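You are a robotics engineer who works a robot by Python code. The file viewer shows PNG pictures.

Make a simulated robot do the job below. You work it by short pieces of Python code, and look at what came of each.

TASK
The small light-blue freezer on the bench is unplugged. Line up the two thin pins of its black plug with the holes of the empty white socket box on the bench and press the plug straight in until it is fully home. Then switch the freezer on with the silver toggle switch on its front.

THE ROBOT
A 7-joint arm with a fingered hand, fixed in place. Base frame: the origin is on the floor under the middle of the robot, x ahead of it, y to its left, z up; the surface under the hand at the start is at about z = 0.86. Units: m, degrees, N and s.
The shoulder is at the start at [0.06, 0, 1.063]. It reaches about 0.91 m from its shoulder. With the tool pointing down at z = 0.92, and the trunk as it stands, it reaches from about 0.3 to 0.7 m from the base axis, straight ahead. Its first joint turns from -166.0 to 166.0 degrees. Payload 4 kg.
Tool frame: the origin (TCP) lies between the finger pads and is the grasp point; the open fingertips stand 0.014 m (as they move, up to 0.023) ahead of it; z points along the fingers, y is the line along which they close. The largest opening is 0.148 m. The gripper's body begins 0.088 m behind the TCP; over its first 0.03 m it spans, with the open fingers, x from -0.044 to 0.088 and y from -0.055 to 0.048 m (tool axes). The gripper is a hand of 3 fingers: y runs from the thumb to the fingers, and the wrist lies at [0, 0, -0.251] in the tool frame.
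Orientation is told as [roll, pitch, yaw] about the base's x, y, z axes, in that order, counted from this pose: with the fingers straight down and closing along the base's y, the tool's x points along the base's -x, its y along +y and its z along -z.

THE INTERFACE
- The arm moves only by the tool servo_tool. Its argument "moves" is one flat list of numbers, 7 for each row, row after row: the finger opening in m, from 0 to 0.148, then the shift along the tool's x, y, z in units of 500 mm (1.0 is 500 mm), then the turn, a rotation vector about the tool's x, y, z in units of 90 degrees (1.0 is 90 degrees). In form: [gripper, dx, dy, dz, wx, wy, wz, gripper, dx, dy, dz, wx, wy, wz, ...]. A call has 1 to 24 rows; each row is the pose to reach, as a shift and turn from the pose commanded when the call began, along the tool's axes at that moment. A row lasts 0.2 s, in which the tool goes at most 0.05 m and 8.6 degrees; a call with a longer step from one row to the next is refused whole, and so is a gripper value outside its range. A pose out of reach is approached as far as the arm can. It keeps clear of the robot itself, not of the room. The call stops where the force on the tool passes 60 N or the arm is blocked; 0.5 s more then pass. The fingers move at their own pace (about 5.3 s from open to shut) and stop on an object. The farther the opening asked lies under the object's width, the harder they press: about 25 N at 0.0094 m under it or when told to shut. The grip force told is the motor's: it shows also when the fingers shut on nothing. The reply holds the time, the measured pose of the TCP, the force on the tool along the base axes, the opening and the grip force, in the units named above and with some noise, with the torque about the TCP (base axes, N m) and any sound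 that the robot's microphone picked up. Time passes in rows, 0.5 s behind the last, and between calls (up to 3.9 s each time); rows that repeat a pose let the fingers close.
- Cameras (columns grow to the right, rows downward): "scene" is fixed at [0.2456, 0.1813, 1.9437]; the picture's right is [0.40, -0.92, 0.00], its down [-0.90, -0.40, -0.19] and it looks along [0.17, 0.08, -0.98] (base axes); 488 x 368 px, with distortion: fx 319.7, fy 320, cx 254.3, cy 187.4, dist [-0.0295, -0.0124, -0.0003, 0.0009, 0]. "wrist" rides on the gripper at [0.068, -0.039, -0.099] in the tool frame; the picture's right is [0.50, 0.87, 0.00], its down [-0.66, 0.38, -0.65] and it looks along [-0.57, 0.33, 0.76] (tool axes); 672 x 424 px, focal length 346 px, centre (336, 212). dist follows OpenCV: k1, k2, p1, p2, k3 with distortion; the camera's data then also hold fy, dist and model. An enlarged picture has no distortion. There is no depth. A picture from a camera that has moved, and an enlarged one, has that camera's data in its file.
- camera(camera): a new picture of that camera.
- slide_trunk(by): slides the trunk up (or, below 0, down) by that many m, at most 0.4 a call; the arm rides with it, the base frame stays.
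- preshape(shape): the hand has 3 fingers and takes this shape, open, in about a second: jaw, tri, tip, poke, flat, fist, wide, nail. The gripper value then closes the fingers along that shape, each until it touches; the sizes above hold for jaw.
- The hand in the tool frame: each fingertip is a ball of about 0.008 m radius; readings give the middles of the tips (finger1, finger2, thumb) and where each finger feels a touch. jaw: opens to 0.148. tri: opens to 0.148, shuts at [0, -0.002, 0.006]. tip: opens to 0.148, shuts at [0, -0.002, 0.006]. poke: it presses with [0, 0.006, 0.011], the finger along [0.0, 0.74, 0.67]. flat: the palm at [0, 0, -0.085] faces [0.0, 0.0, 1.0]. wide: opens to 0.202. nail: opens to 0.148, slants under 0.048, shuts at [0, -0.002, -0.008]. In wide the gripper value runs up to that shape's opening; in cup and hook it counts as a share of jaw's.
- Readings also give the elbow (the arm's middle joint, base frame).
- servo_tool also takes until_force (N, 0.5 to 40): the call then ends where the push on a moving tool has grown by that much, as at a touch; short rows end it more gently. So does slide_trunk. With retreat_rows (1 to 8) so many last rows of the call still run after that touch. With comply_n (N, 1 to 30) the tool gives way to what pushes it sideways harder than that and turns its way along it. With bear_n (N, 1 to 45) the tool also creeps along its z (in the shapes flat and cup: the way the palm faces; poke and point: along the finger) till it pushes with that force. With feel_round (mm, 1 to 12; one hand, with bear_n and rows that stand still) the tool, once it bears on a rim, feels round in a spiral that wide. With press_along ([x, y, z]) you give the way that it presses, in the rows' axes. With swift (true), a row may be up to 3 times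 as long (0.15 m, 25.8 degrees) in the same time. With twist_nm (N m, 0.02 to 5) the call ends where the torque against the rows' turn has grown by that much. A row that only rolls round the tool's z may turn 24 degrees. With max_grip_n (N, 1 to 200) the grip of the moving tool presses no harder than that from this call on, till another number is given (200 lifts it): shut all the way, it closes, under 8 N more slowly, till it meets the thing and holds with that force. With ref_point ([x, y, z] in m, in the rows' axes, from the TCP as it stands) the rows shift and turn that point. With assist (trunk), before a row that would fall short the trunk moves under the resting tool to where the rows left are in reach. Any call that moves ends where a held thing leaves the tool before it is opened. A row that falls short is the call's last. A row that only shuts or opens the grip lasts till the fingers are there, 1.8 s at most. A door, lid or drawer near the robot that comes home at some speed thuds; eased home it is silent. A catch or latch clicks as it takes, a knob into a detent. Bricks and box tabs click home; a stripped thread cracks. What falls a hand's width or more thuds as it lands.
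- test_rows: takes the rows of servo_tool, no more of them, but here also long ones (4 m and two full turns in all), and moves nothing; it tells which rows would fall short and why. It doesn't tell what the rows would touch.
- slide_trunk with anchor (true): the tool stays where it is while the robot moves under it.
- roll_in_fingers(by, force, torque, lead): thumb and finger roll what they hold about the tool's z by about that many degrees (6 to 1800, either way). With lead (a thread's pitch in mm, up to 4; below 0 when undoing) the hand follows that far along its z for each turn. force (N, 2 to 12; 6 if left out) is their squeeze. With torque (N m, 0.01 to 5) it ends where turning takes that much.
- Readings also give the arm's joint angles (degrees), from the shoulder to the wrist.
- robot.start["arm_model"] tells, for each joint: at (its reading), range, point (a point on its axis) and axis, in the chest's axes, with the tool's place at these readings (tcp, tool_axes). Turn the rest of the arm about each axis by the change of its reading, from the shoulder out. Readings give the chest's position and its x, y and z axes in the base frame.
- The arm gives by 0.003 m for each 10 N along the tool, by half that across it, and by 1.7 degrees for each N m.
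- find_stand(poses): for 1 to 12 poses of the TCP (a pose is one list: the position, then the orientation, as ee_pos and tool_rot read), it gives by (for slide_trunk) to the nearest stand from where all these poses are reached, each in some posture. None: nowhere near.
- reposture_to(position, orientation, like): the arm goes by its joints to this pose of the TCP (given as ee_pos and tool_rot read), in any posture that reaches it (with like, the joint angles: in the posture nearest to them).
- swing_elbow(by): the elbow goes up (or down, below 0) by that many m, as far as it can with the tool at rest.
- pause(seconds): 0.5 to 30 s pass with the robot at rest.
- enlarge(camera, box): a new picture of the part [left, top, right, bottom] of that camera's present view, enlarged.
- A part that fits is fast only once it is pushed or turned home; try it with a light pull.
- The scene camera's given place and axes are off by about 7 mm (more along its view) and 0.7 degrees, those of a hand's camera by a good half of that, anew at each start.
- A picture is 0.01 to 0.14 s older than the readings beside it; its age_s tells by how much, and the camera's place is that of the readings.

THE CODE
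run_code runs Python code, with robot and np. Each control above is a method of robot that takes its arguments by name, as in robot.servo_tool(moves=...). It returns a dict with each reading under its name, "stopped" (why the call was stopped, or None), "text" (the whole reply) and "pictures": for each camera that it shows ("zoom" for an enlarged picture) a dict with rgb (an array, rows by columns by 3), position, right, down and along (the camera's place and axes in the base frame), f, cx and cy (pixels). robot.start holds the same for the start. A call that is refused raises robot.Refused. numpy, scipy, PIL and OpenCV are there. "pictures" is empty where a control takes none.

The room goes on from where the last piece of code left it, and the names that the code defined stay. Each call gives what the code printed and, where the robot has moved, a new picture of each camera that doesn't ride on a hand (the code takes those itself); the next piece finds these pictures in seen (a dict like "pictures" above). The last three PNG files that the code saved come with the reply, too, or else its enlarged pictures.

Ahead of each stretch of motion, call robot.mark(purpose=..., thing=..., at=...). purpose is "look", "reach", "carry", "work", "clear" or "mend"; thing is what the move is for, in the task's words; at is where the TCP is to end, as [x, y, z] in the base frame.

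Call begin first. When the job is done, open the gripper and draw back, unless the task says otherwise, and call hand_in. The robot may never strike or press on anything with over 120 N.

Request:
begin()

```text
The code runs in /workdir/runs/start0.
time_s: 0.0
ee_pos: [0.3563, 0.229, 1.2078]
tool_rot: [0.0, 0.0, 0.0]
force: [0.1, -0.6, 0.4]
moment: [-0.06, 0.04, -0.02]
gripper_width: 0.1479
gripper_force: 0.1
shape: jaw
fingertips: [[0.0708, 0.0415, 0.0062], [-0.0709, 0.0411, 0.0056], [-0.0002, -0.0826, 0.0069]]
joint angles: [-30.6, 3.1, 7.5, 82.5, -0.4, 94.4, -51.9]
elbow: [0.1052, 0.0345, 1.3973]
trunk travel left (down, up): [-0.498, 0.092]
chest position: [0.0011, -0.0005, 1.0628]
chest axes: [[1.0, -0.0002, 0.0], [0.0002, 1.0, -0.0001], [0.0, 0.0001, 1.0]]
at 0 s; pictures: scene
```

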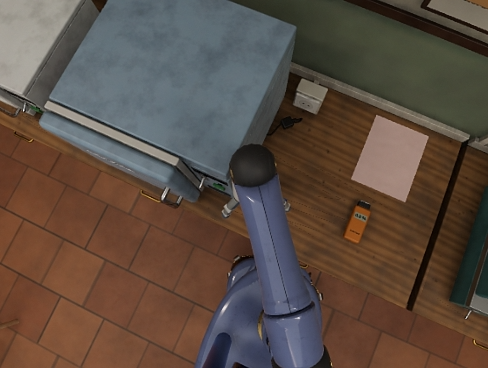

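```python
from PIL import Image
import json
print({k:(v if k not in('pictures',) else list(v.keys())) for k,v in robot.start.items()})
def save(p,name,scale=1):
    im=Image.fromarray(np.array(p['rgb']).astype(np.uint8))
    if scale!=1: im=im.resize((int(im.width*scale),int(im.height*scale)),Image.LANCZOS)
    im.save(name)
def info(p): return {k:(np.round(v,4).tolist() if k!='rgb' and not isinstance(v,str) else (np.array(v).shape if k=='rgb' else v)) for k,v in p.items()}
w0=robot.camera(camera='wrist')['pictures']['wrist']; save(w0,'w0.png',1.5); print(info(w0))
z1=robot.enlarge(camera='scene',box=[260,70,341,141])['pictures']['zoom']; save(z1,'z1.png'); print(info(z1))
z2=robot.enlarge(camera='scene',box=[140,140,260,230])['pictures']['zoom']; save(z2,'z2.png'); print(info(z2))
```

```text
{'stopped': None, 'text': 'time_s: 0.0\nee_pos: [0.3563, 0.229, 1.2078]\ntool_rot: [0.0, 0.0, 0.0]\nforce: [0.1, -0.6, 0.4]\nmoment: [-0.06, 0.04, -0.02]\ngripper_width: 0.1479\ngripper_force: 0.1\nshape: jaw\nfingertips: [[0.0708, 0.0415, 0.0062], [-0.0709, 0.0411, 0.0056], [-0.0002, -0.0826, 0.0069]]\njoint angles: [-30.6, 3.1, 7.5, 82.5, -0.4, 94.4, -51.9]\nelbow: [0.1052, 0.0345, 1.3973]\ntrunk travel left (down, up): [-0.498, 0.092]\nchest position: [0.0011, -0.0005, 1.0628]\nchest axes: [[1.0, -0.0002, 0.0], [0.0002, 1.0, -0.0001], [0.0, 0.0001, 1.0]]', 'time_s': 0.0, 'ee_pos': [0.3563, 0.229, 1.2078], 'tool_rot': [0.0, 0.0, 0.0], 'force': [0.1, -0.6, 0.4], 'moment': [-0.06, 0.04, -0.02], 'gripper_width': 0.1479, 'gripper_force': 0.1, 'shape': 'jaw', 'fingertips': [[0.0708, 0.0415, 0.0062], [-0.0709, 0.0411, 0.0056], [-0.0002, -0.0826, 0.0069]], 'joint angles': [-30.6, 3.1, 7.5, 82.5, -0.4, 94.4, -51.9], 'elbow': [0.1052, 0.0345, 1.3973], 'trunk travel left (down, up)': [-0.498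, 0.092], 'chest position': [0.0011, -0.0005, 1.0628], 'chest axes': [[1.0, -0.0002, 0.0], [0.0002, 1.0, -0.0001], [0.0, 0.0001, 1.0]], 'pictures': ['scene', 'wrist'], 'arm_model': {'at': [-30.6, 3.09, 7.54, 82.55, -0.4, 94.4, -51.88], 'range': [[-164.0, 164.0], [-84.0, 118.0], [-147.0, 147.0], [2.0, 147.0], [-164.0, 164.0], [-115.0, 115.0], [-172.0, 172.0]], 'point': [[0.06, -0.0001, -0.1617], [0.06, -0.0001, 0.0002], [0.0647, 0.0026, 0.101], [0.1042, 0.0316, 0.3344], [0.1834, 0.0933, 0.3787], [0.356, 0.2286, 0.3956], [0.356, 0.2286, 0.3256]], 'axis': [[0.0, 0.0001, -1.0], [-0.509, 0.8608, 0.0001], [0.0463, 0.0273, 0.9986], [-0.6174, 0.7866, 0.0071], [0.7846, 0.6152, 0.0767], [-0.617, 0.787, 0.0001], [0.0, 0.0001, -1.0]], 'slides': [False, False, False, False, False, False, False], 'tcp': [0.356, 0.2286, 0.1449], 'tool_axes': [[-1.0, 0.0004, 0.0], [0.0004, 1.0, 0.0001], [0.0, 0.0001, -1.0]]}}
{'position': [0.2869, 0.19, 1.3075], 'right': [-0.4998, 0.8661, -0.0011], 'down': [0.6547, 0.3786, 0.6542], 'along': [0.5671, 0.3263, -0.7563], 'f': 345.7, 'cx': 336.0, 'cy': 212.0, 'age_s': 0.038, 'rgb': (424, 672, 3)}
{'position': [0.2456, 0.1813, 1.9437], 'right': [0.4034, -0.915, 0.0], 'down': [-0.8982, -0.3959, -0.1912], 'along': [0.175, 0.0771, -0.9815], 'f': 1661.6, 'cx': 2.6, 'cy': 613.1, 'age_s': 0.048, 'rgb': (372, 488, 3)}
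{'position': [0.2456, 0.1813, 1.9437], 'right': [0.4034, -0.915, 0.0], 'down': [-0.8982, -0.3959, -0.1912], 'along': [0.175, 0.0771, -0.9815], 'f': 1293.4, 'cx': 464.8, 'cy': 195.7, 'age_s': 0.048, 'rgb': (372, 488, 3)}
at 0 s; pictures: w0.png, z1.png, z2.png
```

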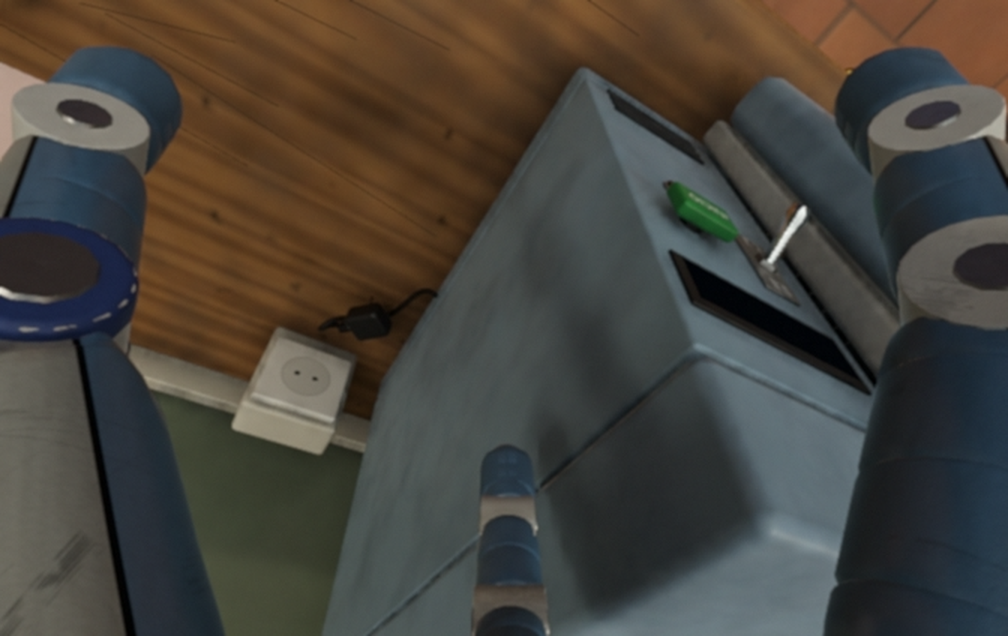

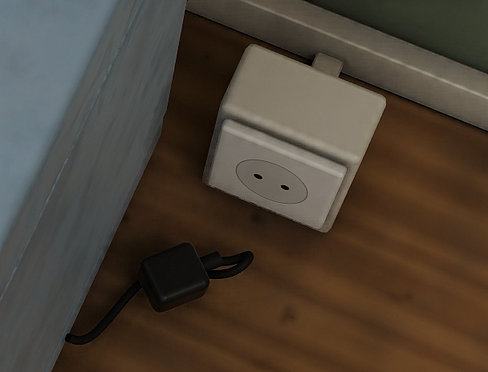

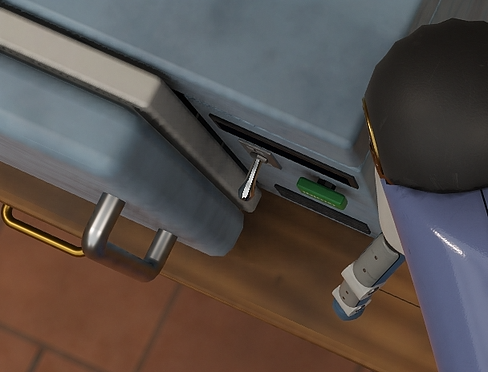

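```python
def zoom(cam,box,name,scale=1,gain=None):
    p=robot.enlarge(camera=cam,box=box)['pictures']['zoom']
    q=dict(p)
    if gain: q['rgb']=(255*(np.array(p['rgb'])/255.)**gain)
    save(q,name,scale); print(name,info(p)); return p
a1=zoom('wrist',[195,175,307,246],'a1.png',1.5,0.6)
a2=zoom('wrist',[140,210,290,310],'a2.png',1.5)
a3=zoom('scene',[265,102,315,140],'a3.png',2,0.6)
```

```text
a1.png {'position': [0.2869, 0.19, 1.3075], 'right': [-0.4998, 0.8661, -0.0011], 'down': [0.6547, 0.3786, 0.6542], 'along': [0.5671, 0.3263, -0.7563], 'f': 2064.5, 'cx': 843.6, 'cy': 221.0, 'age_s': 0.038, 'rgb': (424, 672, 3)}
a2.png {'position': [0.2869, 0.19, 1.3075], 'right': [-0.4998, 0.8661, -0.0011], 'down': [0.6547, 0.3786, 0.6542], 'along': [0.5671, 0.3263, -0.7563], 'f': 1465.8, 'cx': 849.0, 'cy': 8.5, 'age_s': 0.038, 'rgb': (424, 672, 3)}
a3.png {'position': [0.2456, 0.1813, 1.9437], 'right': [0.4034, -0.915, 0.0], 'down': [-0.8982, -0.3959, -0.1912], 'along': [0.175, 0.0771, -0.9815], 'f': 3113.2, 'cx': -104.5, 'cy': 833.4, 'age_s': 0.048, 'rgb': (372, 488, 3)}
at 0 s; pictures: a1.png, a2.png, a3.png
```

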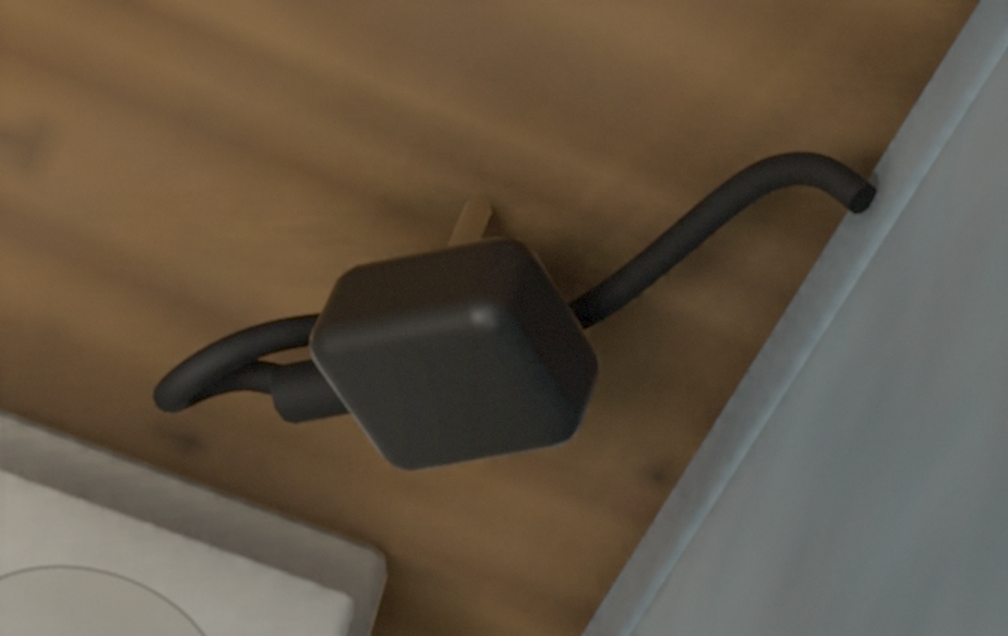

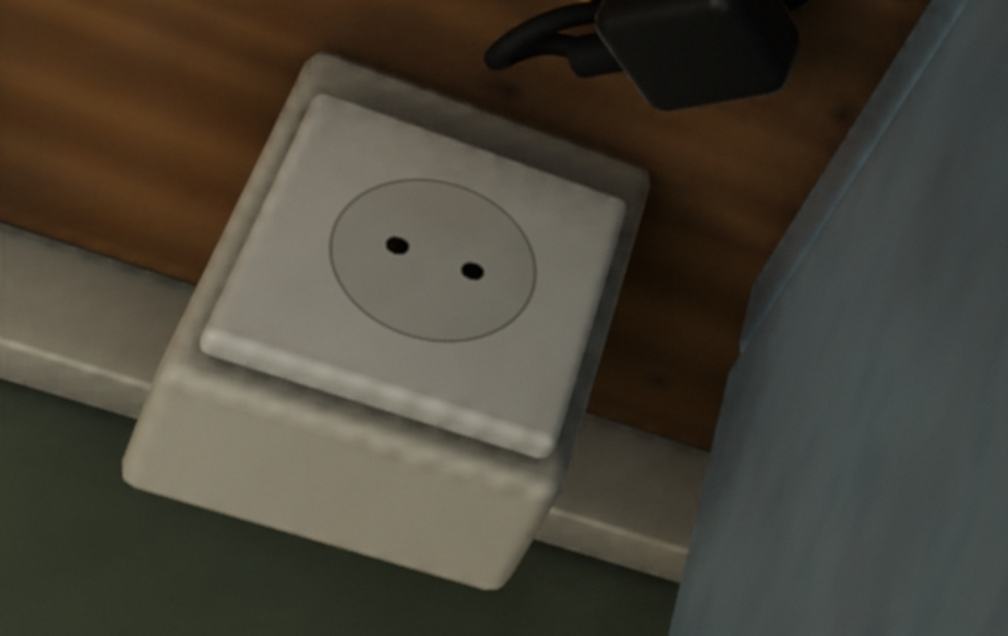

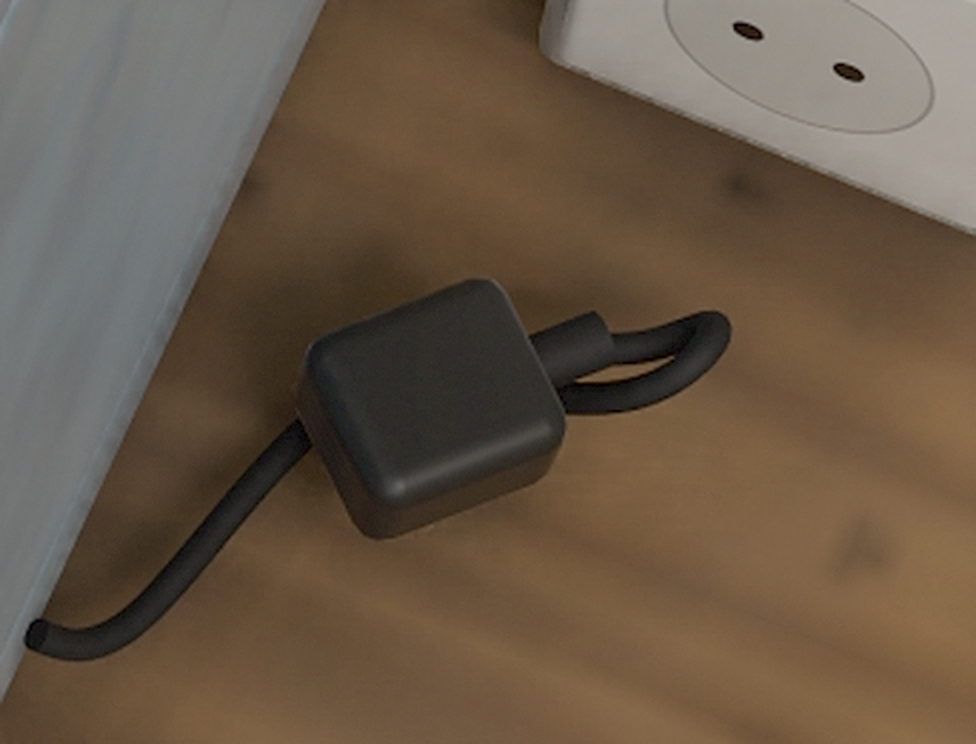

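```python
def ray(p,u,v,s=1):
    u=(u+0.5)/s-0.5 if s!=1 else u; v=(v+0.5)/s-0.5 if s!=1 else v
    d=np.array(p['along'])+np.array(p['right'])*(u-p['cx'])/p['f']+np.array(p['down'])*(v-p['cy'])/p['f']
    return np.array(p['position']),d/np.linalg.norm(d)
def tri(*rays):
    A=np.zeros((3,3));b=np.zeros(3)
    for o,d in rays:
        M=np.eye(3)-np.outer(d,d);A+=M;b+=M@o
    x=np.linalg.solve(A,b)
    return x,[float(np.linalg.norm(np.cross(x-o,d))) for o,d in rays]
def onz(r,z):
    o,d=r;return o+d*(z-o[2])/d[2]
def proj(p,X,s=1):
    d=np.array(X)-np.array(p['position']);z=d@np.array(p['along'])
    u=p['cx']+p['f']*(d@np.array(p['right']))/z; v=p['cy']+p['f']*(d@np.array(p['down']))/z
    return np.array([(u+.5)*s-.5,(v+.5)*s-.5]).T
np.set_printoptions(precision=4,suppress=True)
pairs={'holeL(+y)':((258,176),(472,270)),'holeR':((285,187),(397,245)),
'plate top L':((224,120),(550,452)),'plate top R':((346,167),(203,349)),
'plate bot L':((209,183),(626,202)),'plate bot R':((321,229),(320,95)),
'box back L':((249,44),(497,588)),'box back R':((386,96),(124,478))}
for k,(s,w) in pairs.items(): print(k,tri(ray(z1,*s),ray(a2,*w,1.5)))
pp={'c near':((395,490),(483,318)),'c left':((308,347),(580,437)),'c far':((487,280),(402,468)),'c right':((562,425),(315,345)),'cord end':((36,633),(864,197)),'relief end':((605,335),(280,395)),'loop':((720,322),(168,398))}
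for k,(s,w) in pp.items(): print(k,tri(ray(a3,*s,2),ray(a1,*w,1.5)))
print(onz(ray(a1,480,205,1.5),0.86))
b1=zoom('wrist',[430,100,570,220],'b1.png',1.5)
b2=zoom('scene',[190,165,235,200],'b2.png',2)
b3=zoom('scene',[285,72,335,120],'b3.png',2)
```

```text
holeL(+y) (array([0.7718, 0.2243, 0.9085]), [0.002148789976563038, 0.002148789976563001])
holeR (array([0.7713, 0.2045, 0.9093]), [0.002415804762391175, 0.002415804762391186])
plate top L (array([0.7769, 0.2578, 0.9521]), [0.0014278930660757592, 0.0014278930660756772])
plate top R (array([0.7762, 0.1725, 0.9553]), [0.0027275981062070465, 0.00272759810620705])
plate bot L (array([0.7763, 0.2568, 0.863 ]), [0.0009409169100240445, 0.0009409169100240401])
plate bot R (array([0.7736, 0.1712, 0.8673]), [0.002415671480433271, 0.0024156714804332152])
box back L (array([0.8271, 0.2622, 0.9621]), [0.001679480432099154, 0.0016794804320990795])
box back R (array([0.8285, 0.1669, 0.9619]), [0.0029233723031567276, 0.002923372303156808])
c near (array([0.6795, 0.2515, 0.8758]), [0.0013292008523709137, 0.0013292008523708466])
c left (array([0.6984, 0.2773, 0.876 ]), [0.0006336747285347405, 0.0006336747285347383])
c far (array([0.7241, 0.2517, 0.875 ]), [0.001416250605984779, 0.0014162506059847962])
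c right (array([0.7047, 0.2279, 0.8724]), [0.0020694396984753493, 0.002069439698475307])
cord end (array([0.6358, 0.3041, 0.8539]), [8.594426610411948e-05, 8.594426610417743e-05])
relief end (array([0.7271, 0.2273, 0.8654]), [0.0025041323058657503, 0.0025041323058657755])
loop (array([0.7372, 0.2088, 0.8669]), [0.002509670388569775, 0.002509670388569816])
[0.6683 0.2421 0.86  ]
b1.png {'position': [0.2869, 0.19, 1.3075], 'right': [-0.4998, 0.8661, -0.0011], 'down': [0.6547, 0.3786, 0.6542], 'along': [0.5671, 0.3263, -0.7563], 'f': 1221.5, 'cx': -243.5, 'cy': 395.7, 'age_s': 0.038, 'rgb': (424, 672, 3)}
b2.png {'position': [0.2456, 0.1813, 1.9437], 'right': [0.4034, -0.915, 0.0], 'down': [-0.8982, -0.3959, -0.1912], 'along': [0.175, 0.0771, -0.9815], 'f': 3402.6, 'cx': 689.8, 'cy': 238.5, 'age_s': 0.048, 'rgb': (372, 488, 3)}
b3.png {'position': [0.2456, 0.1813, 1.9437], 'right': [0.4034, -0.915, 0.0], 'down': [-0.8982, -0.3959, -0.1912], 'along': [0.175, 0.0771, -0.9815], 'f': 2457.7, 'cx': -185.7, 'cy': 890.7, 'age_s': 0.048, 'rgb': (372, 488, 3)}
at 0 s; pictures: b1.png, b2.png, b3.png
```

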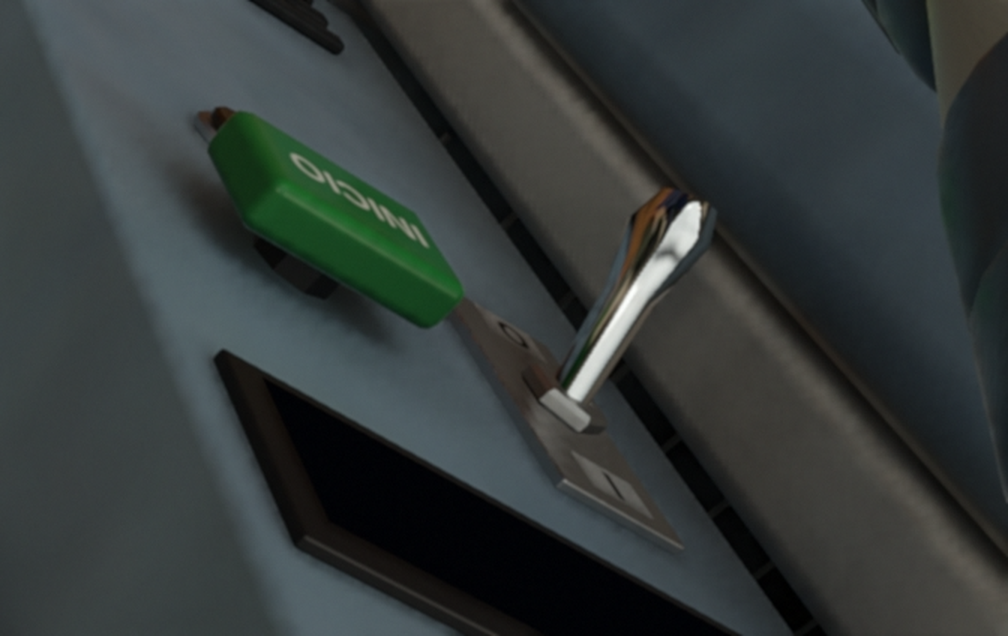

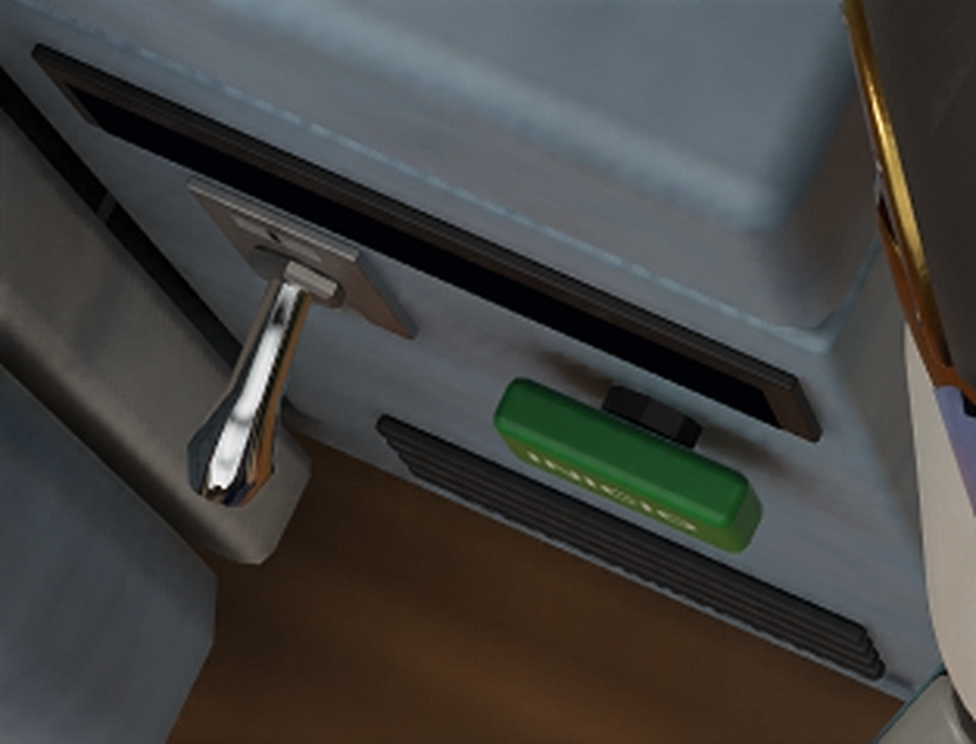

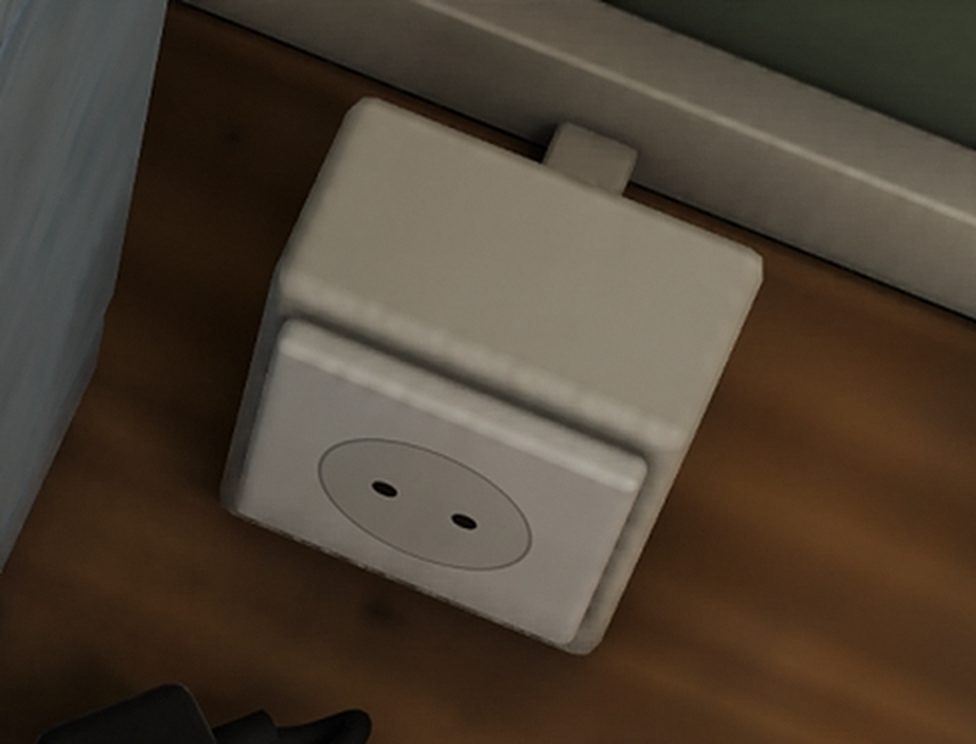

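```python
def zavg(cam,box,n=6):
    ps=[robot.enlarge(camera=cam,box=box)['pictures']['zoom'] for i in range(n)]
    p=dict(ps[0]); p['rgb']=np.mean([np.array(q['rgb'],float) for q in ps],0)
    for k in('position','right','down','along'): p[k]=np.mean([q[k] for q in ps],0)
    return p
def crop(p,box,s):
    l,t,r,b=box
    import cv2
    q=dict(p); q['rgb']=np.clip(cv2.resize(np.array(p['rgb'],np.float32)[t:b,l:r],None,fx=s,fy=s,interpolation=cv2.INTER_CUBIC),0,255)
    q['f']=p['f']*s; q['cx']=(p['cx']-l+.5)*s-.5; q['cy']=(p['cy']-t+.5)*s-.5
    return q
def show(p,name,g=1,mx=255):
    Image.fromarray((255*np.clip(np.array(p['rgb'],float)/mx,0,1)**g).astype(np.uint8)).save(name)
S1=zavg('scene',[250,85,331,146]); S1c=crop(S1,[100,130,340,310],4); show(S1c,'s1.png',0.7,130)
W1=zavg('wrist',[195,175,307,246]); W1c=crop(W1,[170,100,450,330],3.5); show(W1c,'w1.png',0.7,130)
S2=zavg('scene',[240,60,400,220],3); W2=zavg('wrist',[80,20,400,320],3)
im=Image.new('RGB',(1160,424)); 
show(S2,'t1.png',0.8,180); show(W2,'t2.png',0.8,180)
im.paste(Image.open('t1.png'),(0,0)); im.paste(Image.open('t2.png'),(488,0)); im.save('both.png')
show(S1c,'s1.png',0.7,130);show(W1c,'w1.png',0.7,130)
```

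```text
at 0 s; pictures: both.png, s1.png, w1.png
```

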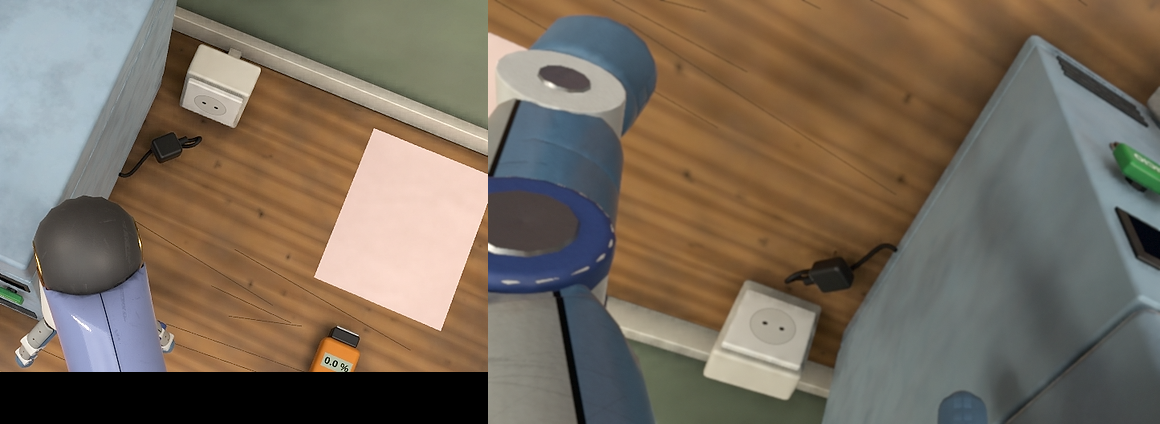

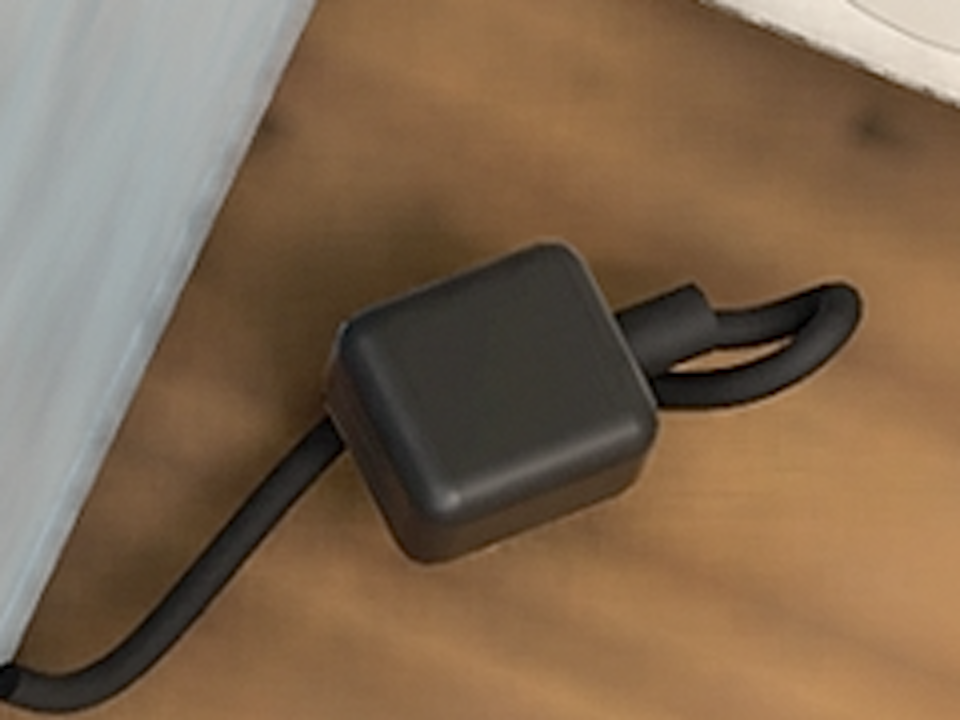

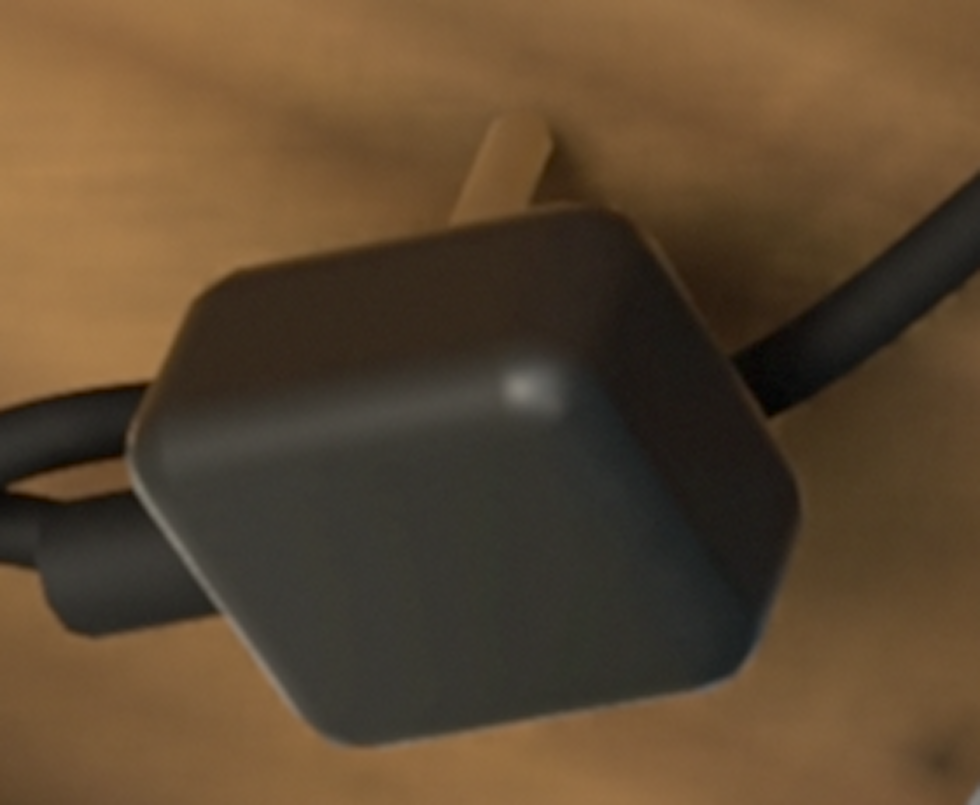

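```python
import cv2
kn={'k1':((S1c,871,128),(a1,183,440,1.5)),'k2':((S1c,268,125),(a1,660,474,1.5)),'k3':((S2,261,213),(W2,692-488,181)),'k4':((S2,216,186),(W2,764-488,241))}
for k,(s,w) in kn.items(): print(k,tri(ray(*s),ray(*w)),onz(ray(*s),.86),onz(ray(*w),.86))
def rect(p,z,x0=0.35,x1=0.9,y0=-0.1,y1=0.45,res=0.001):
    xs=np.arange(x1,x0,-res);ys=np.arange(y1,y0,-res)
    X=np.stack(np.meshgrid(xs,ys,indexing='ij')+[np.full((len(xs),len(ys)),z)] if isinstance(np.meshgrid(xs,ys),list) else list(np.meshgrid(xs,ys,indexing='ij'))+[np.full((len(xs),len(ys)),z)],-1)
    uv=proj(p,X.reshape(-1,3)).reshape(len(xs),len(ys),2).astype(np.float32)
    return cv2.remap(np.array(p['rgb'],np.float32),uv[...,0],uv[...,1],cv2.INTER_LINEAR)
r1=rect(S2,.86);r2=rect(W2,.86)
show({'rgb':np.hstack([r1,r2])},'rect.png',0.8,180)
```

```text
k1 (array([0.7785, 0.2166, 0.8362]), [0.002954841407986448, 0.002954841407986493]) [0.767  0.2187 0.86  ] [0.7537 0.2124 0.86  ]
k2 (array([0.7447, 0.3052, 0.8291]), [0.00038506543913065586, 0.0003850654391306645]) [0.7308 0.3022 0.86  ] [0.7152 0.2974 0.86  ]
k3 (array([0.6692, 0.0767, 0.843 ]), [0.0024887191514045993, 0.002488719151404618]) [0.6635 0.0806 0.86  ] [0.6543 0.0786 0.86  ]
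k4 (array([0.6619, 0.1639, 0.8961]), [0.0033175528847871846, 0.0033175528847871477]) [0.676  0.1599 0.86  ] [0.6951 0.1652 0.86  ]
at 0 s; pictures: rect.png
```

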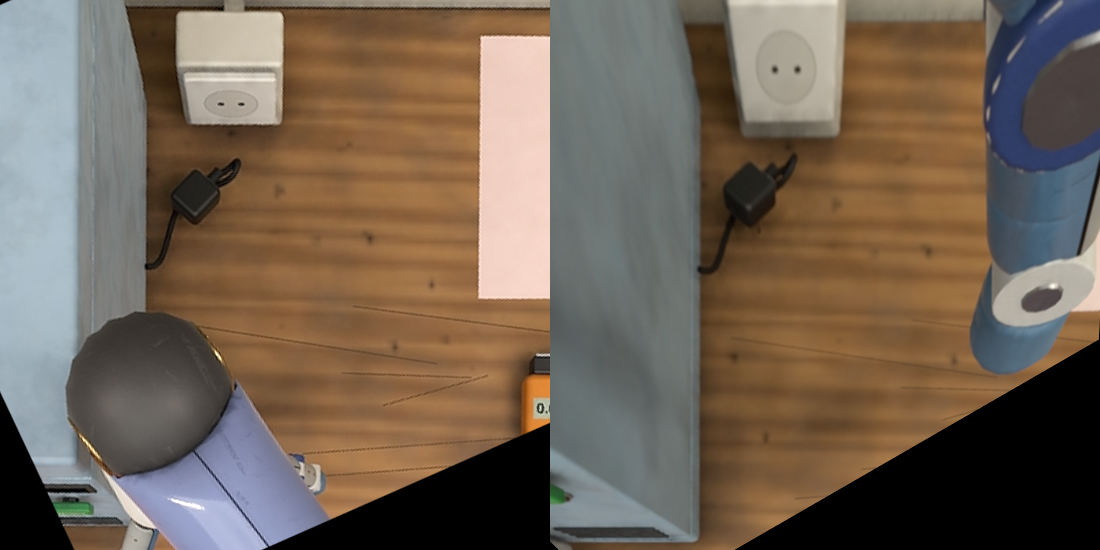

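```python
from scipy.spatial.transform import Rotation as Rot, Slerp
from scipy.optimize import least_squares
R0=np.diag([-1.,1,-1])
def Rof(rpy): return Rot.from_euler('xyz',rpy,degrees=True).as_matrix()@R0
def rpyof(R): return Rot.from_matrix(R@R0).as_euler('xyz',degrees=True)
def mosaic(cam='wrist',k=3):
    base=robot.camera(camera=cam)['pictures'][cam]; H,W=np.array(base['rgb']).shape[:2]
    f=base['f']*k;cx=W*k/2;cy=H*k/2
    acc=np.zeros((H*k,W*k,3),np.float32);wt=np.zeros((H*k,W*k),np.float32);ps=[]
    for i in range(k):
        for j in range(k):
            p=robot.enlarge(camera=cam,box=[round(W*j/k),round(H*i/k),round(W*(j+1)/k),round(H*(i+1)/k)])['pictures']['zoom'];ps.append(p)
            s=f/p['f'];M=np.array([[s,0,cx-s*p['cx']],[0,s,cy-s*p['cy']]])
            a=np.array(p['rgb'],np.float32)
            acc+=cv2.warpAffine(a,M,(W*k,H*k));wt+=cv2.warpAffine(np.ones(a.shape[:2],np.float32),M,(W*k,H*k))
    q={'rgb':acc/np.maximum(wt,1e-3)[...,None],'f':f,'cx':cx,'cy':cy}
    for kk in('position','right','down','along'): q[kk]=np.mean([p[kk] for p in ps],0)
    print('pose sd',np.std([p['position'] for p in ps],0),np.std([p['along'] for p in ps],0))
    return q
M0=mosaic(); MS0=mosaic('scene',4)
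show(M0,'M0.png',0.8,200); show(crop(MS0,[400,0,1500,950],1),'MS0.png',0.8,200)
am=robot.start['arm_model']
def fk(q,chest=np.array([0,0,1.0628])):
    T=np.eye(4);pts=[]
    for i in range(7):
        a=np.array(am['axis'][i]);p=np.array(am['point'][i]);pts.append(T[:3,:3]@p+T[:3,3]+chest)
        R=Rot.from_rotvec(a/np.linalg.norm(a)*np.radians(q[i]-am['at'][i])).as_matrix()
        A=np.eye(4);A[:3,:3]=R;A[:3,3]=p-R@p;T=T@A
    return T[:3,:3]@np.array(am['tcp'])+T[:3,3]+chest,T[:3,:3]@np.array(am['tool_axes']).T,np.array(pts)
print(fk(robot.start['joint angles']))
print('toggle tip',tri(ray(b2,225,490,2),ray(b1,685,200,1.5)),'base',tri(ray(b2,293,285,2),ray(b1,570,395,1.5)))
```

```text
pose sd [0. 0. 0.] [0. 0. 0.]
pose sd [0. 0. 0.] [0. 0. 0.]
(array([0.3563, 0.2285, 1.2079]), array([[-1.    ,  0.0008,  0.0006],
       [ 0.0008,  1.    ,  0.0005],
       [-0.0006,  0.0005, -1.    ]]), array([[ 0.06  , -0.0001,  0.9011],
       [ 0.06  , -0.0001,  1.063 ],
       [ 0.0647,  0.0026,  1.1638],
       [ 0.1043,  0.0316,  1.3972],
       [ 0.1835,  0.0932,  1.4416],
       [ 0.3562,  0.2284,  1.4586],
       [ 0.3562,  0.2284,  1.3886]]))
toggle tip (array([0.3319, 0.3887, 1.0669]), [0.0073857019878037205, 0.007385701987803827]) base (array([0.36  , 0.3906, 1.078 ]), [0.006318795124097739, 0.006318795124097789])
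at 0 s; pictures: MS0.png
```

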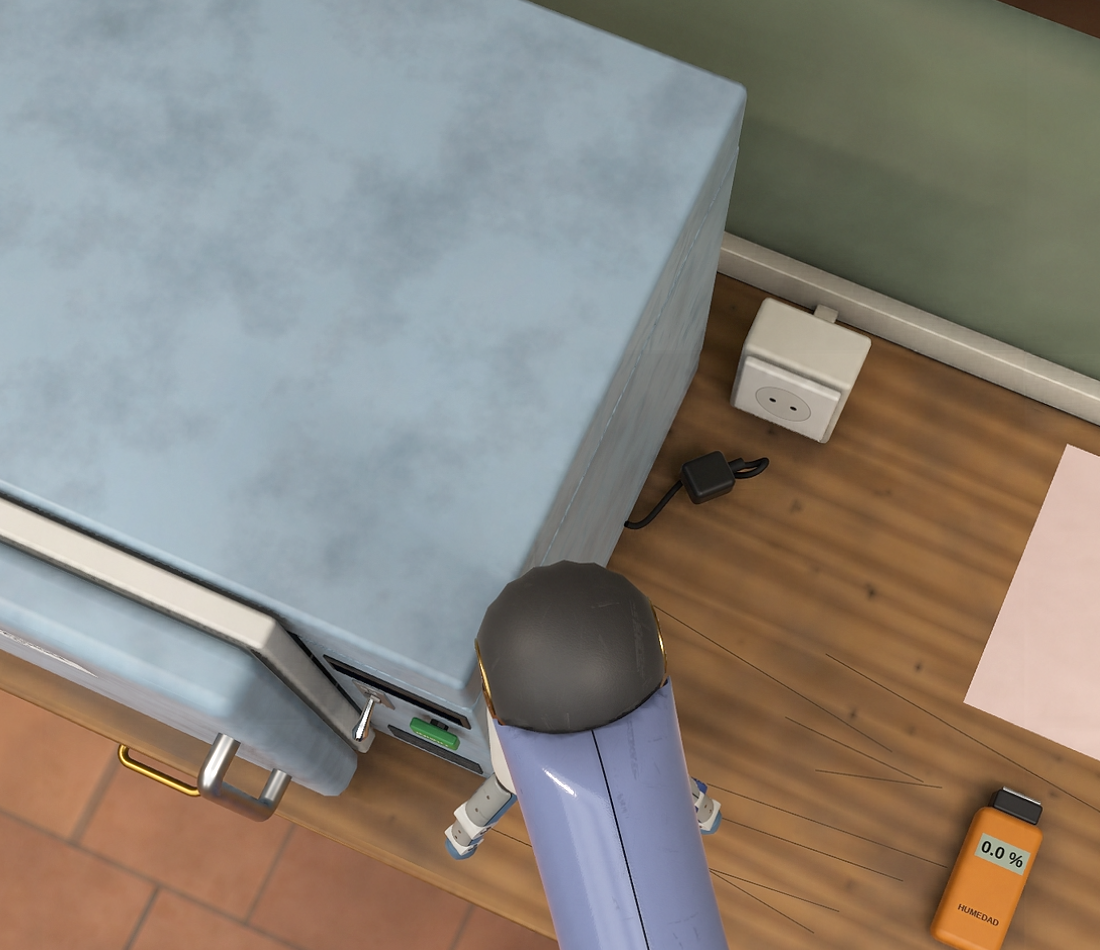

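View /workdir/runs/start0/M0.png

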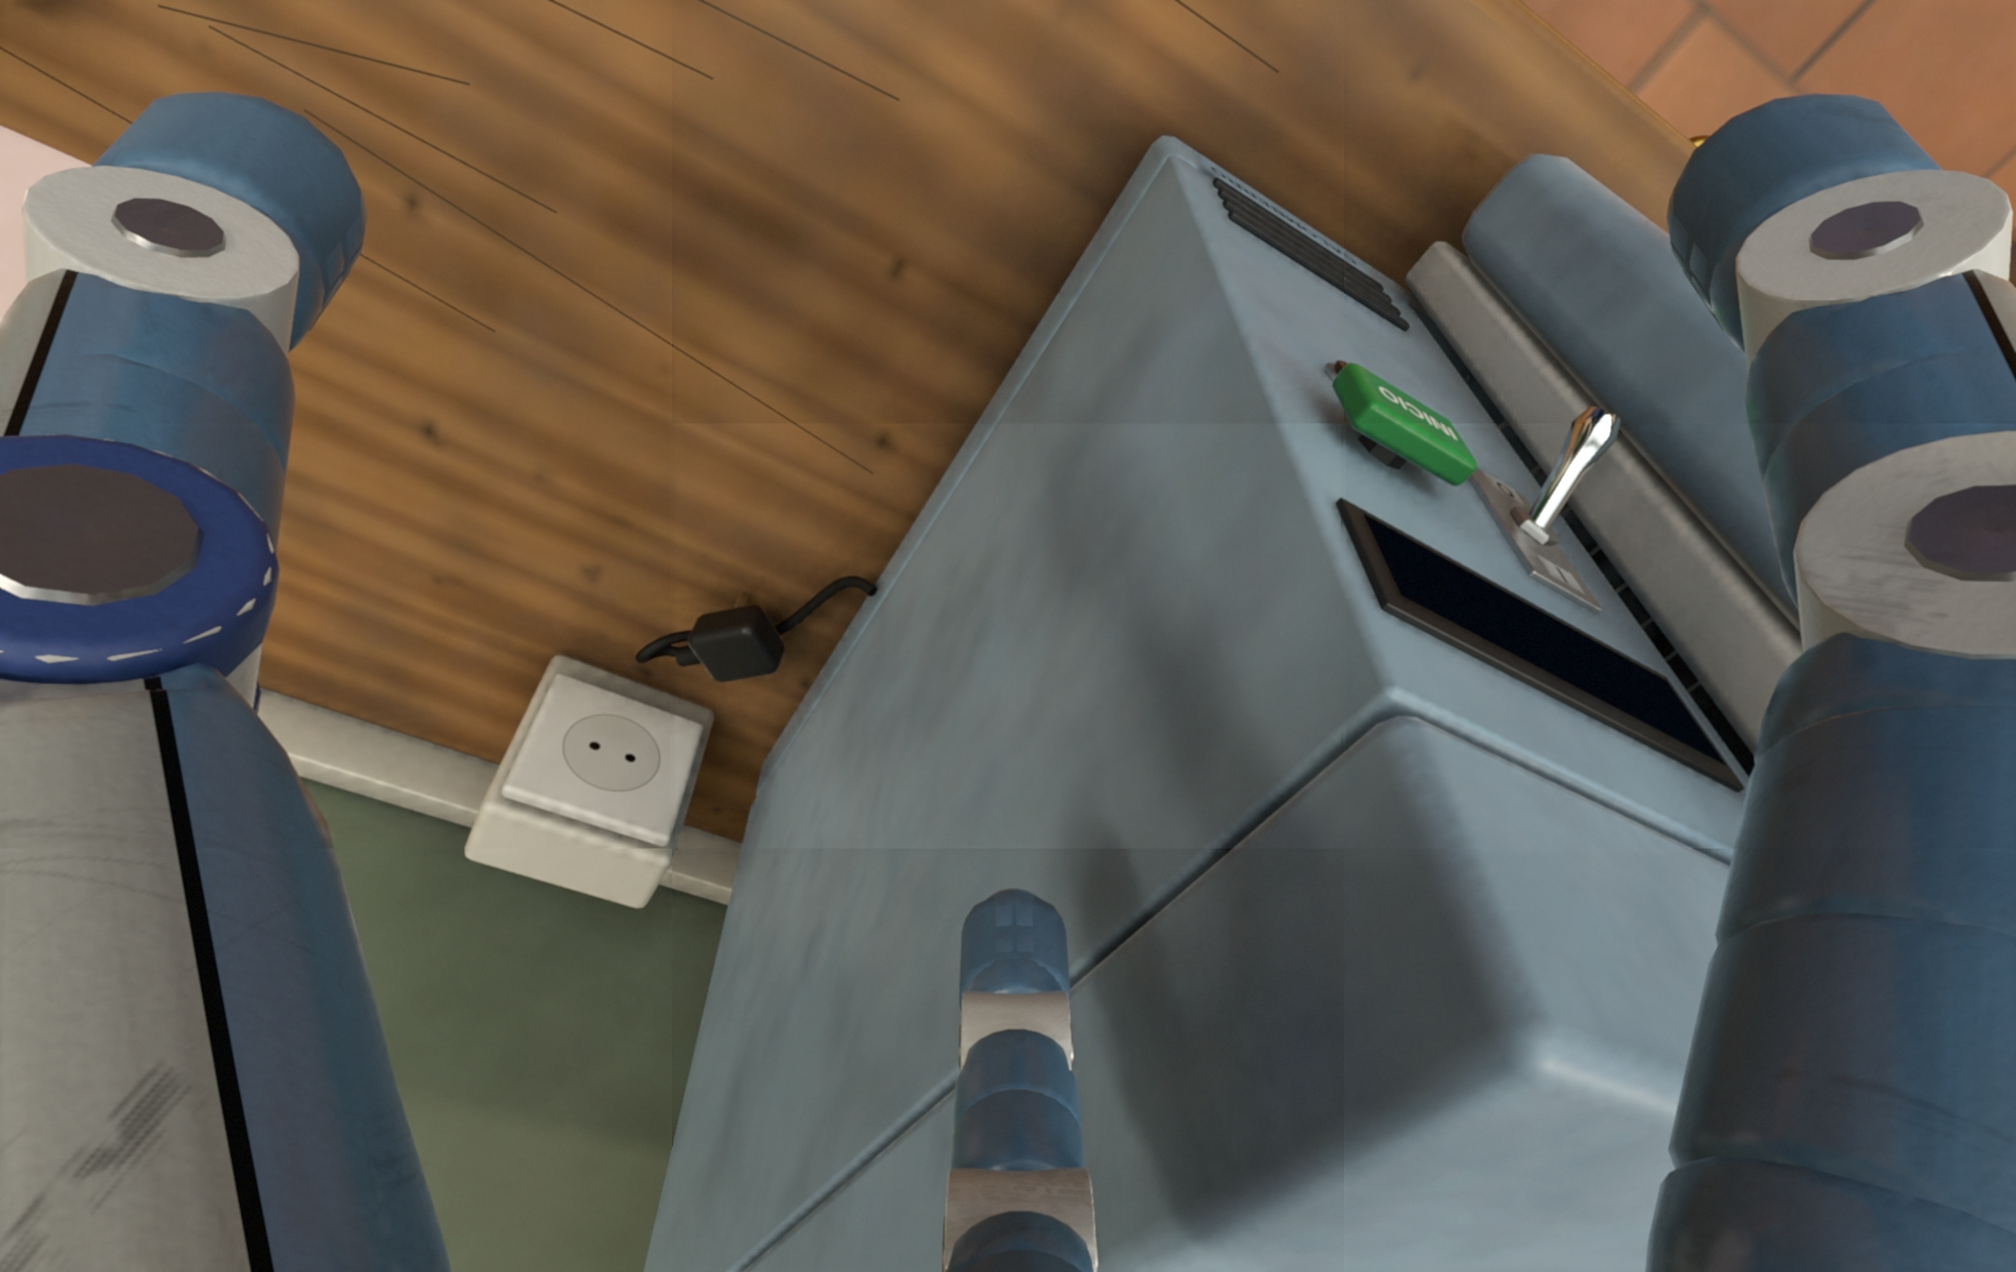

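```python
MS0c=crop(MS0,[400,0,1500,950],1)
print('freezer seam corner',tri(ray(b2,822,345,2),ray(M0,1392,690)),'top corner',tri(ray(b2,770,215,2),ray(M0,1535,1055)))
print('bottom',onz(ray(M0,1165,135),.85),onz(ray(M0,765,765),.85))
cmd={'p':np.array(robot.start['ee_pos']),'R':Rof(robot.start['tool_rot'])}
def rows_for(poses):
    out=[]
    for p,R,g in poses:
        out+= [float(g)]+list(cmd['R'].T@(np.array(p)-cmd['p'])/0.5)+list(Rot.from_matrix(cmd['R'].T@R).as_rotvec(degrees=True)/90)
    return [float(x) for x in out]
def ease(n,a=0.25):
    t=np.linspace(0,1,2001);v=np.minimum(1,np.minimum(t,1-t)/a);s=np.cumsum(v);s/=s[-1]
    return np.interp(np.arange(1,n+1)/n,t,s)
def line(p1,R1,g,n,p0=None,Ra=None,a=0.25):
    p0=cmd['p'] if p0 is None else p0;Ra=cmd['R'] if Ra is None else Ra
    rv=Rot.from_matrix(Ra.T@R1).as_rotvec()
    return [(p0+(np.array(p1)-p0)*s,Ra@Rot.from_rotvec(rv*s).as_matrix(),g) for s in ease(n,a)]
log=[]
def run(poses,**kw):
    r=robot.servo_tool(moves=rows_for(poses),**kw); log.append(r)
    if r['stopped'] or 'bear_n' in kw or 'comply_n' in kw:
        cmd['p']=np.array(r['ee_pos']);cmd['R']=Rof(r['tool_rot'])
    else: cmd['p']=np.array(poses[-1][0]);cmd['R']=poses[-1][1]
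    print(r['text']);print('stopped:',r['stopped'],' cmd',cmd['p'],rpyof(cmd['R']));return r
def Rax(ax,deg): ax=np.array(ax,float);return Rot.from_rotvec(ax/np.linalg.norm(ax)*np.radians(deg)).as_matrix()
def grasp_R(ang,lean):
    a=np.array([np.cos(np.radians(ang)),np.sin(np.radians(ang)),0]);c=np.array([a[1],-a[0],0])
    return Rax(c,lean)@Rax([0,0,1],ang-30)@R0,a,c
Rg,av,cv=grasp_R(45,10);print(Rg[:,2],rpyof(Rg))
Pp=np.c_[[0,0,-1],av,cv]; print(np.linalg.det(Pp))
Ri=Pp.T@Rg; print(Ri,rpyof(Ri))
for pg in ([0.68,0.248,0.89],[0.70,0.252,0.865]):
    print(robot.test_rows(moves=rows_for([([0.63,0.215,1.04],Rg,.065),(np.array(pg)-0.06*Rg[:,2],Rg,.065),(pg,Rg,.065),([0.66,0.22,0.96],Rg,.03),([0.69,0.21,0.93],Ri,.03),([0.75,0.21,0.92],Ri,.03)]))['text'])
```

```text
freezer seam corner (array([0.3665, 0.3089, 1.1765]), [0.004641052419452395, 0.004641052419452201]) top corner (array([0.3667, 0.3089, 1.2429]), [0.00429554459088544, 0.004295544590885442])
bottom [0.3616 0.3071 0.85  ] [0.8061 0.3056 0.85  ]
[ 0.1228  0.1228 -0.9848] [ 5.0384 -8.6492 14.6187]
1.0
[[ 0.1504 -0.0868  0.9848]
 [-0.8529  0.4924  0.1736]
 [-0.5    -0.866  -0.    ]] [-90. -30. 100.]
every row is in reach
fingertips at the last pose, as now bent (base frame): [[0.763, 0.17, 0.849], [0.741, 0.291, 0.92], [0.763, 0.17, 0.991]]
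every row is in reach
fingertips at the last pose, as now bent (base frame): [[0.763, 0.17, 0.849], [0.741, 0.291, 0.92], [0.763, 0.17, 0.991]]
at 0 s; pictures: scene
```

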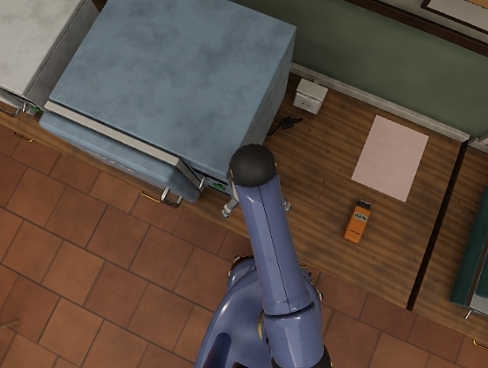

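```python
robot.mark(purpose='reach',thing='black plug',at=[0.685,0.248,0.88])
r=run(line([0.65,0.222,1.01],Rg,0.066,16))
M1=mosaic(); show(M1,'M1.png',0.8,200)
show(crop(M1,[0,0,2016,1272],0.6),'v.png',0.8,200)
```

```text
time_s: 3.5
ee_pos: [0.6511, 0.2225, 1.0098]
tool_rot: [5.1, -8.4, 14.8]
force: [-0.1, 0.0, 0.6]
moment: [-0.02, 0.01, 0.0]
gripper_width: 0.065
gripper_force: 0.0
shape: jaw
fingertips: [[0.0353, 0.0203, 0.0061], [-0.0353, 0.0199, 0.0056], [-0.0004, -0.0413, 0.006]]
joint angles: [-16.1, 46.1, 6.2, 53.0, -0.3, 72.2, -85.0]
elbow: [0.3164, 0.0772, 1.2717]
joints allow a turn about the tool's z of: [280.0, -100.0]
trunk travel left (down, up): [-0.498, 0.092]
chest position: [0.0012, -0.0004, 1.0628]
chest axes: [[1.0, 0.0, -0.0001], [0.0, 1.0, -0.0002], [0.0001, 0.0002, 1.0]]
stopped: None  cmd [0.65  0.222 1.01 ] [ 5.0384 -8.6492 14.6187]
pose sd [0. 0. 0.] [0. 0. 0.]
at 4 s; pictures: scene, v.png
```

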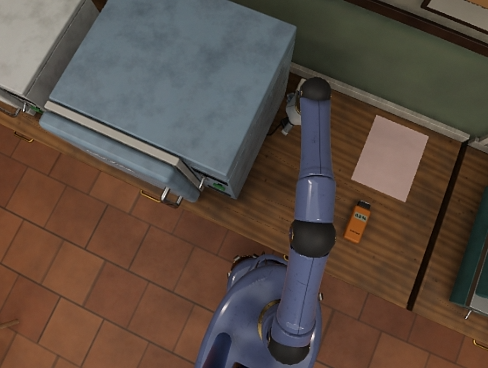

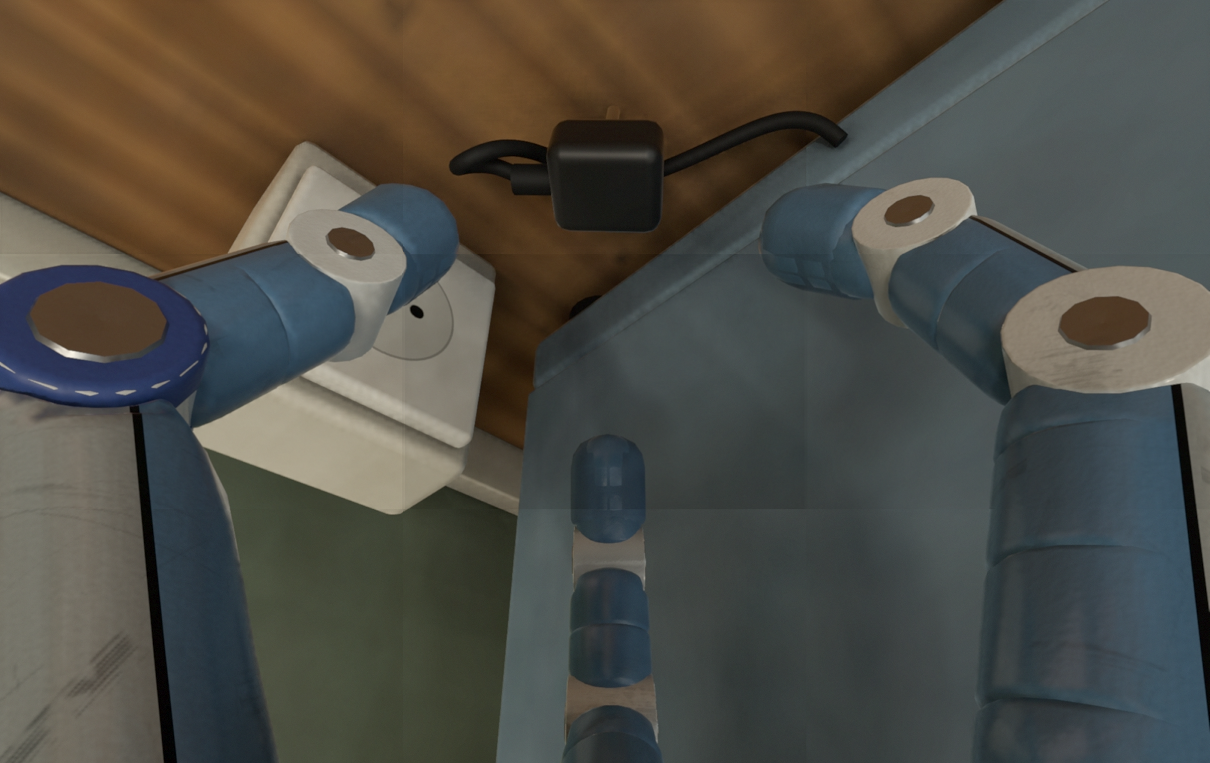

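```python
c1=zavg('wrist',[280,55,392,135],2); c1=crop(c1,[0,0,672,424],1.5); show(c1,'c1.png',0.7,150)
c2=zavg('wrist',[190,130,330,260],2); c2=crop(c2,[0,0,672,424],1.5); show(c2,'c2.png',0.8,200)
c3=zavg('scene',[250,75,340,150],2); c3=crop(c3,[0,0,488,372],2); show(c3,'c3.png',0.8,200)
print('hole',tri(ray(a2,472,270,1.5),ray(M1,417,312,.6)))
print('cord end',tri(ray(a1,864,197,1.5),ray(M1,840,138,.6)))
print('pin foot',tri(ray(a1,479,207,1.5),ray(M1,613,109,.6)))
print('box foot',tri(ray(a2,318,54,1.5),ray(M1,305,142,.6)))
```

```text
hole (array([0.7429, 0.2202, 0.9323]), [0.00010565598946939668, 0.0001056559894693645])
cord end (array([0.6055, 0.2941, 0.8927]), [0.0004171547398905495, 0.00041715473989048046])
pin foot (array([0.6632, 0.241 , 0.8662]), [0.0003687975430417641, 0.00036879754304169573])
box foot (array([0.7545, 0.1646, 0.871 ]), [4.825939983927433e-05, 4.825939983925099e-05])
at 4 s; pictures: c1.png, c2.png, c3.png
```

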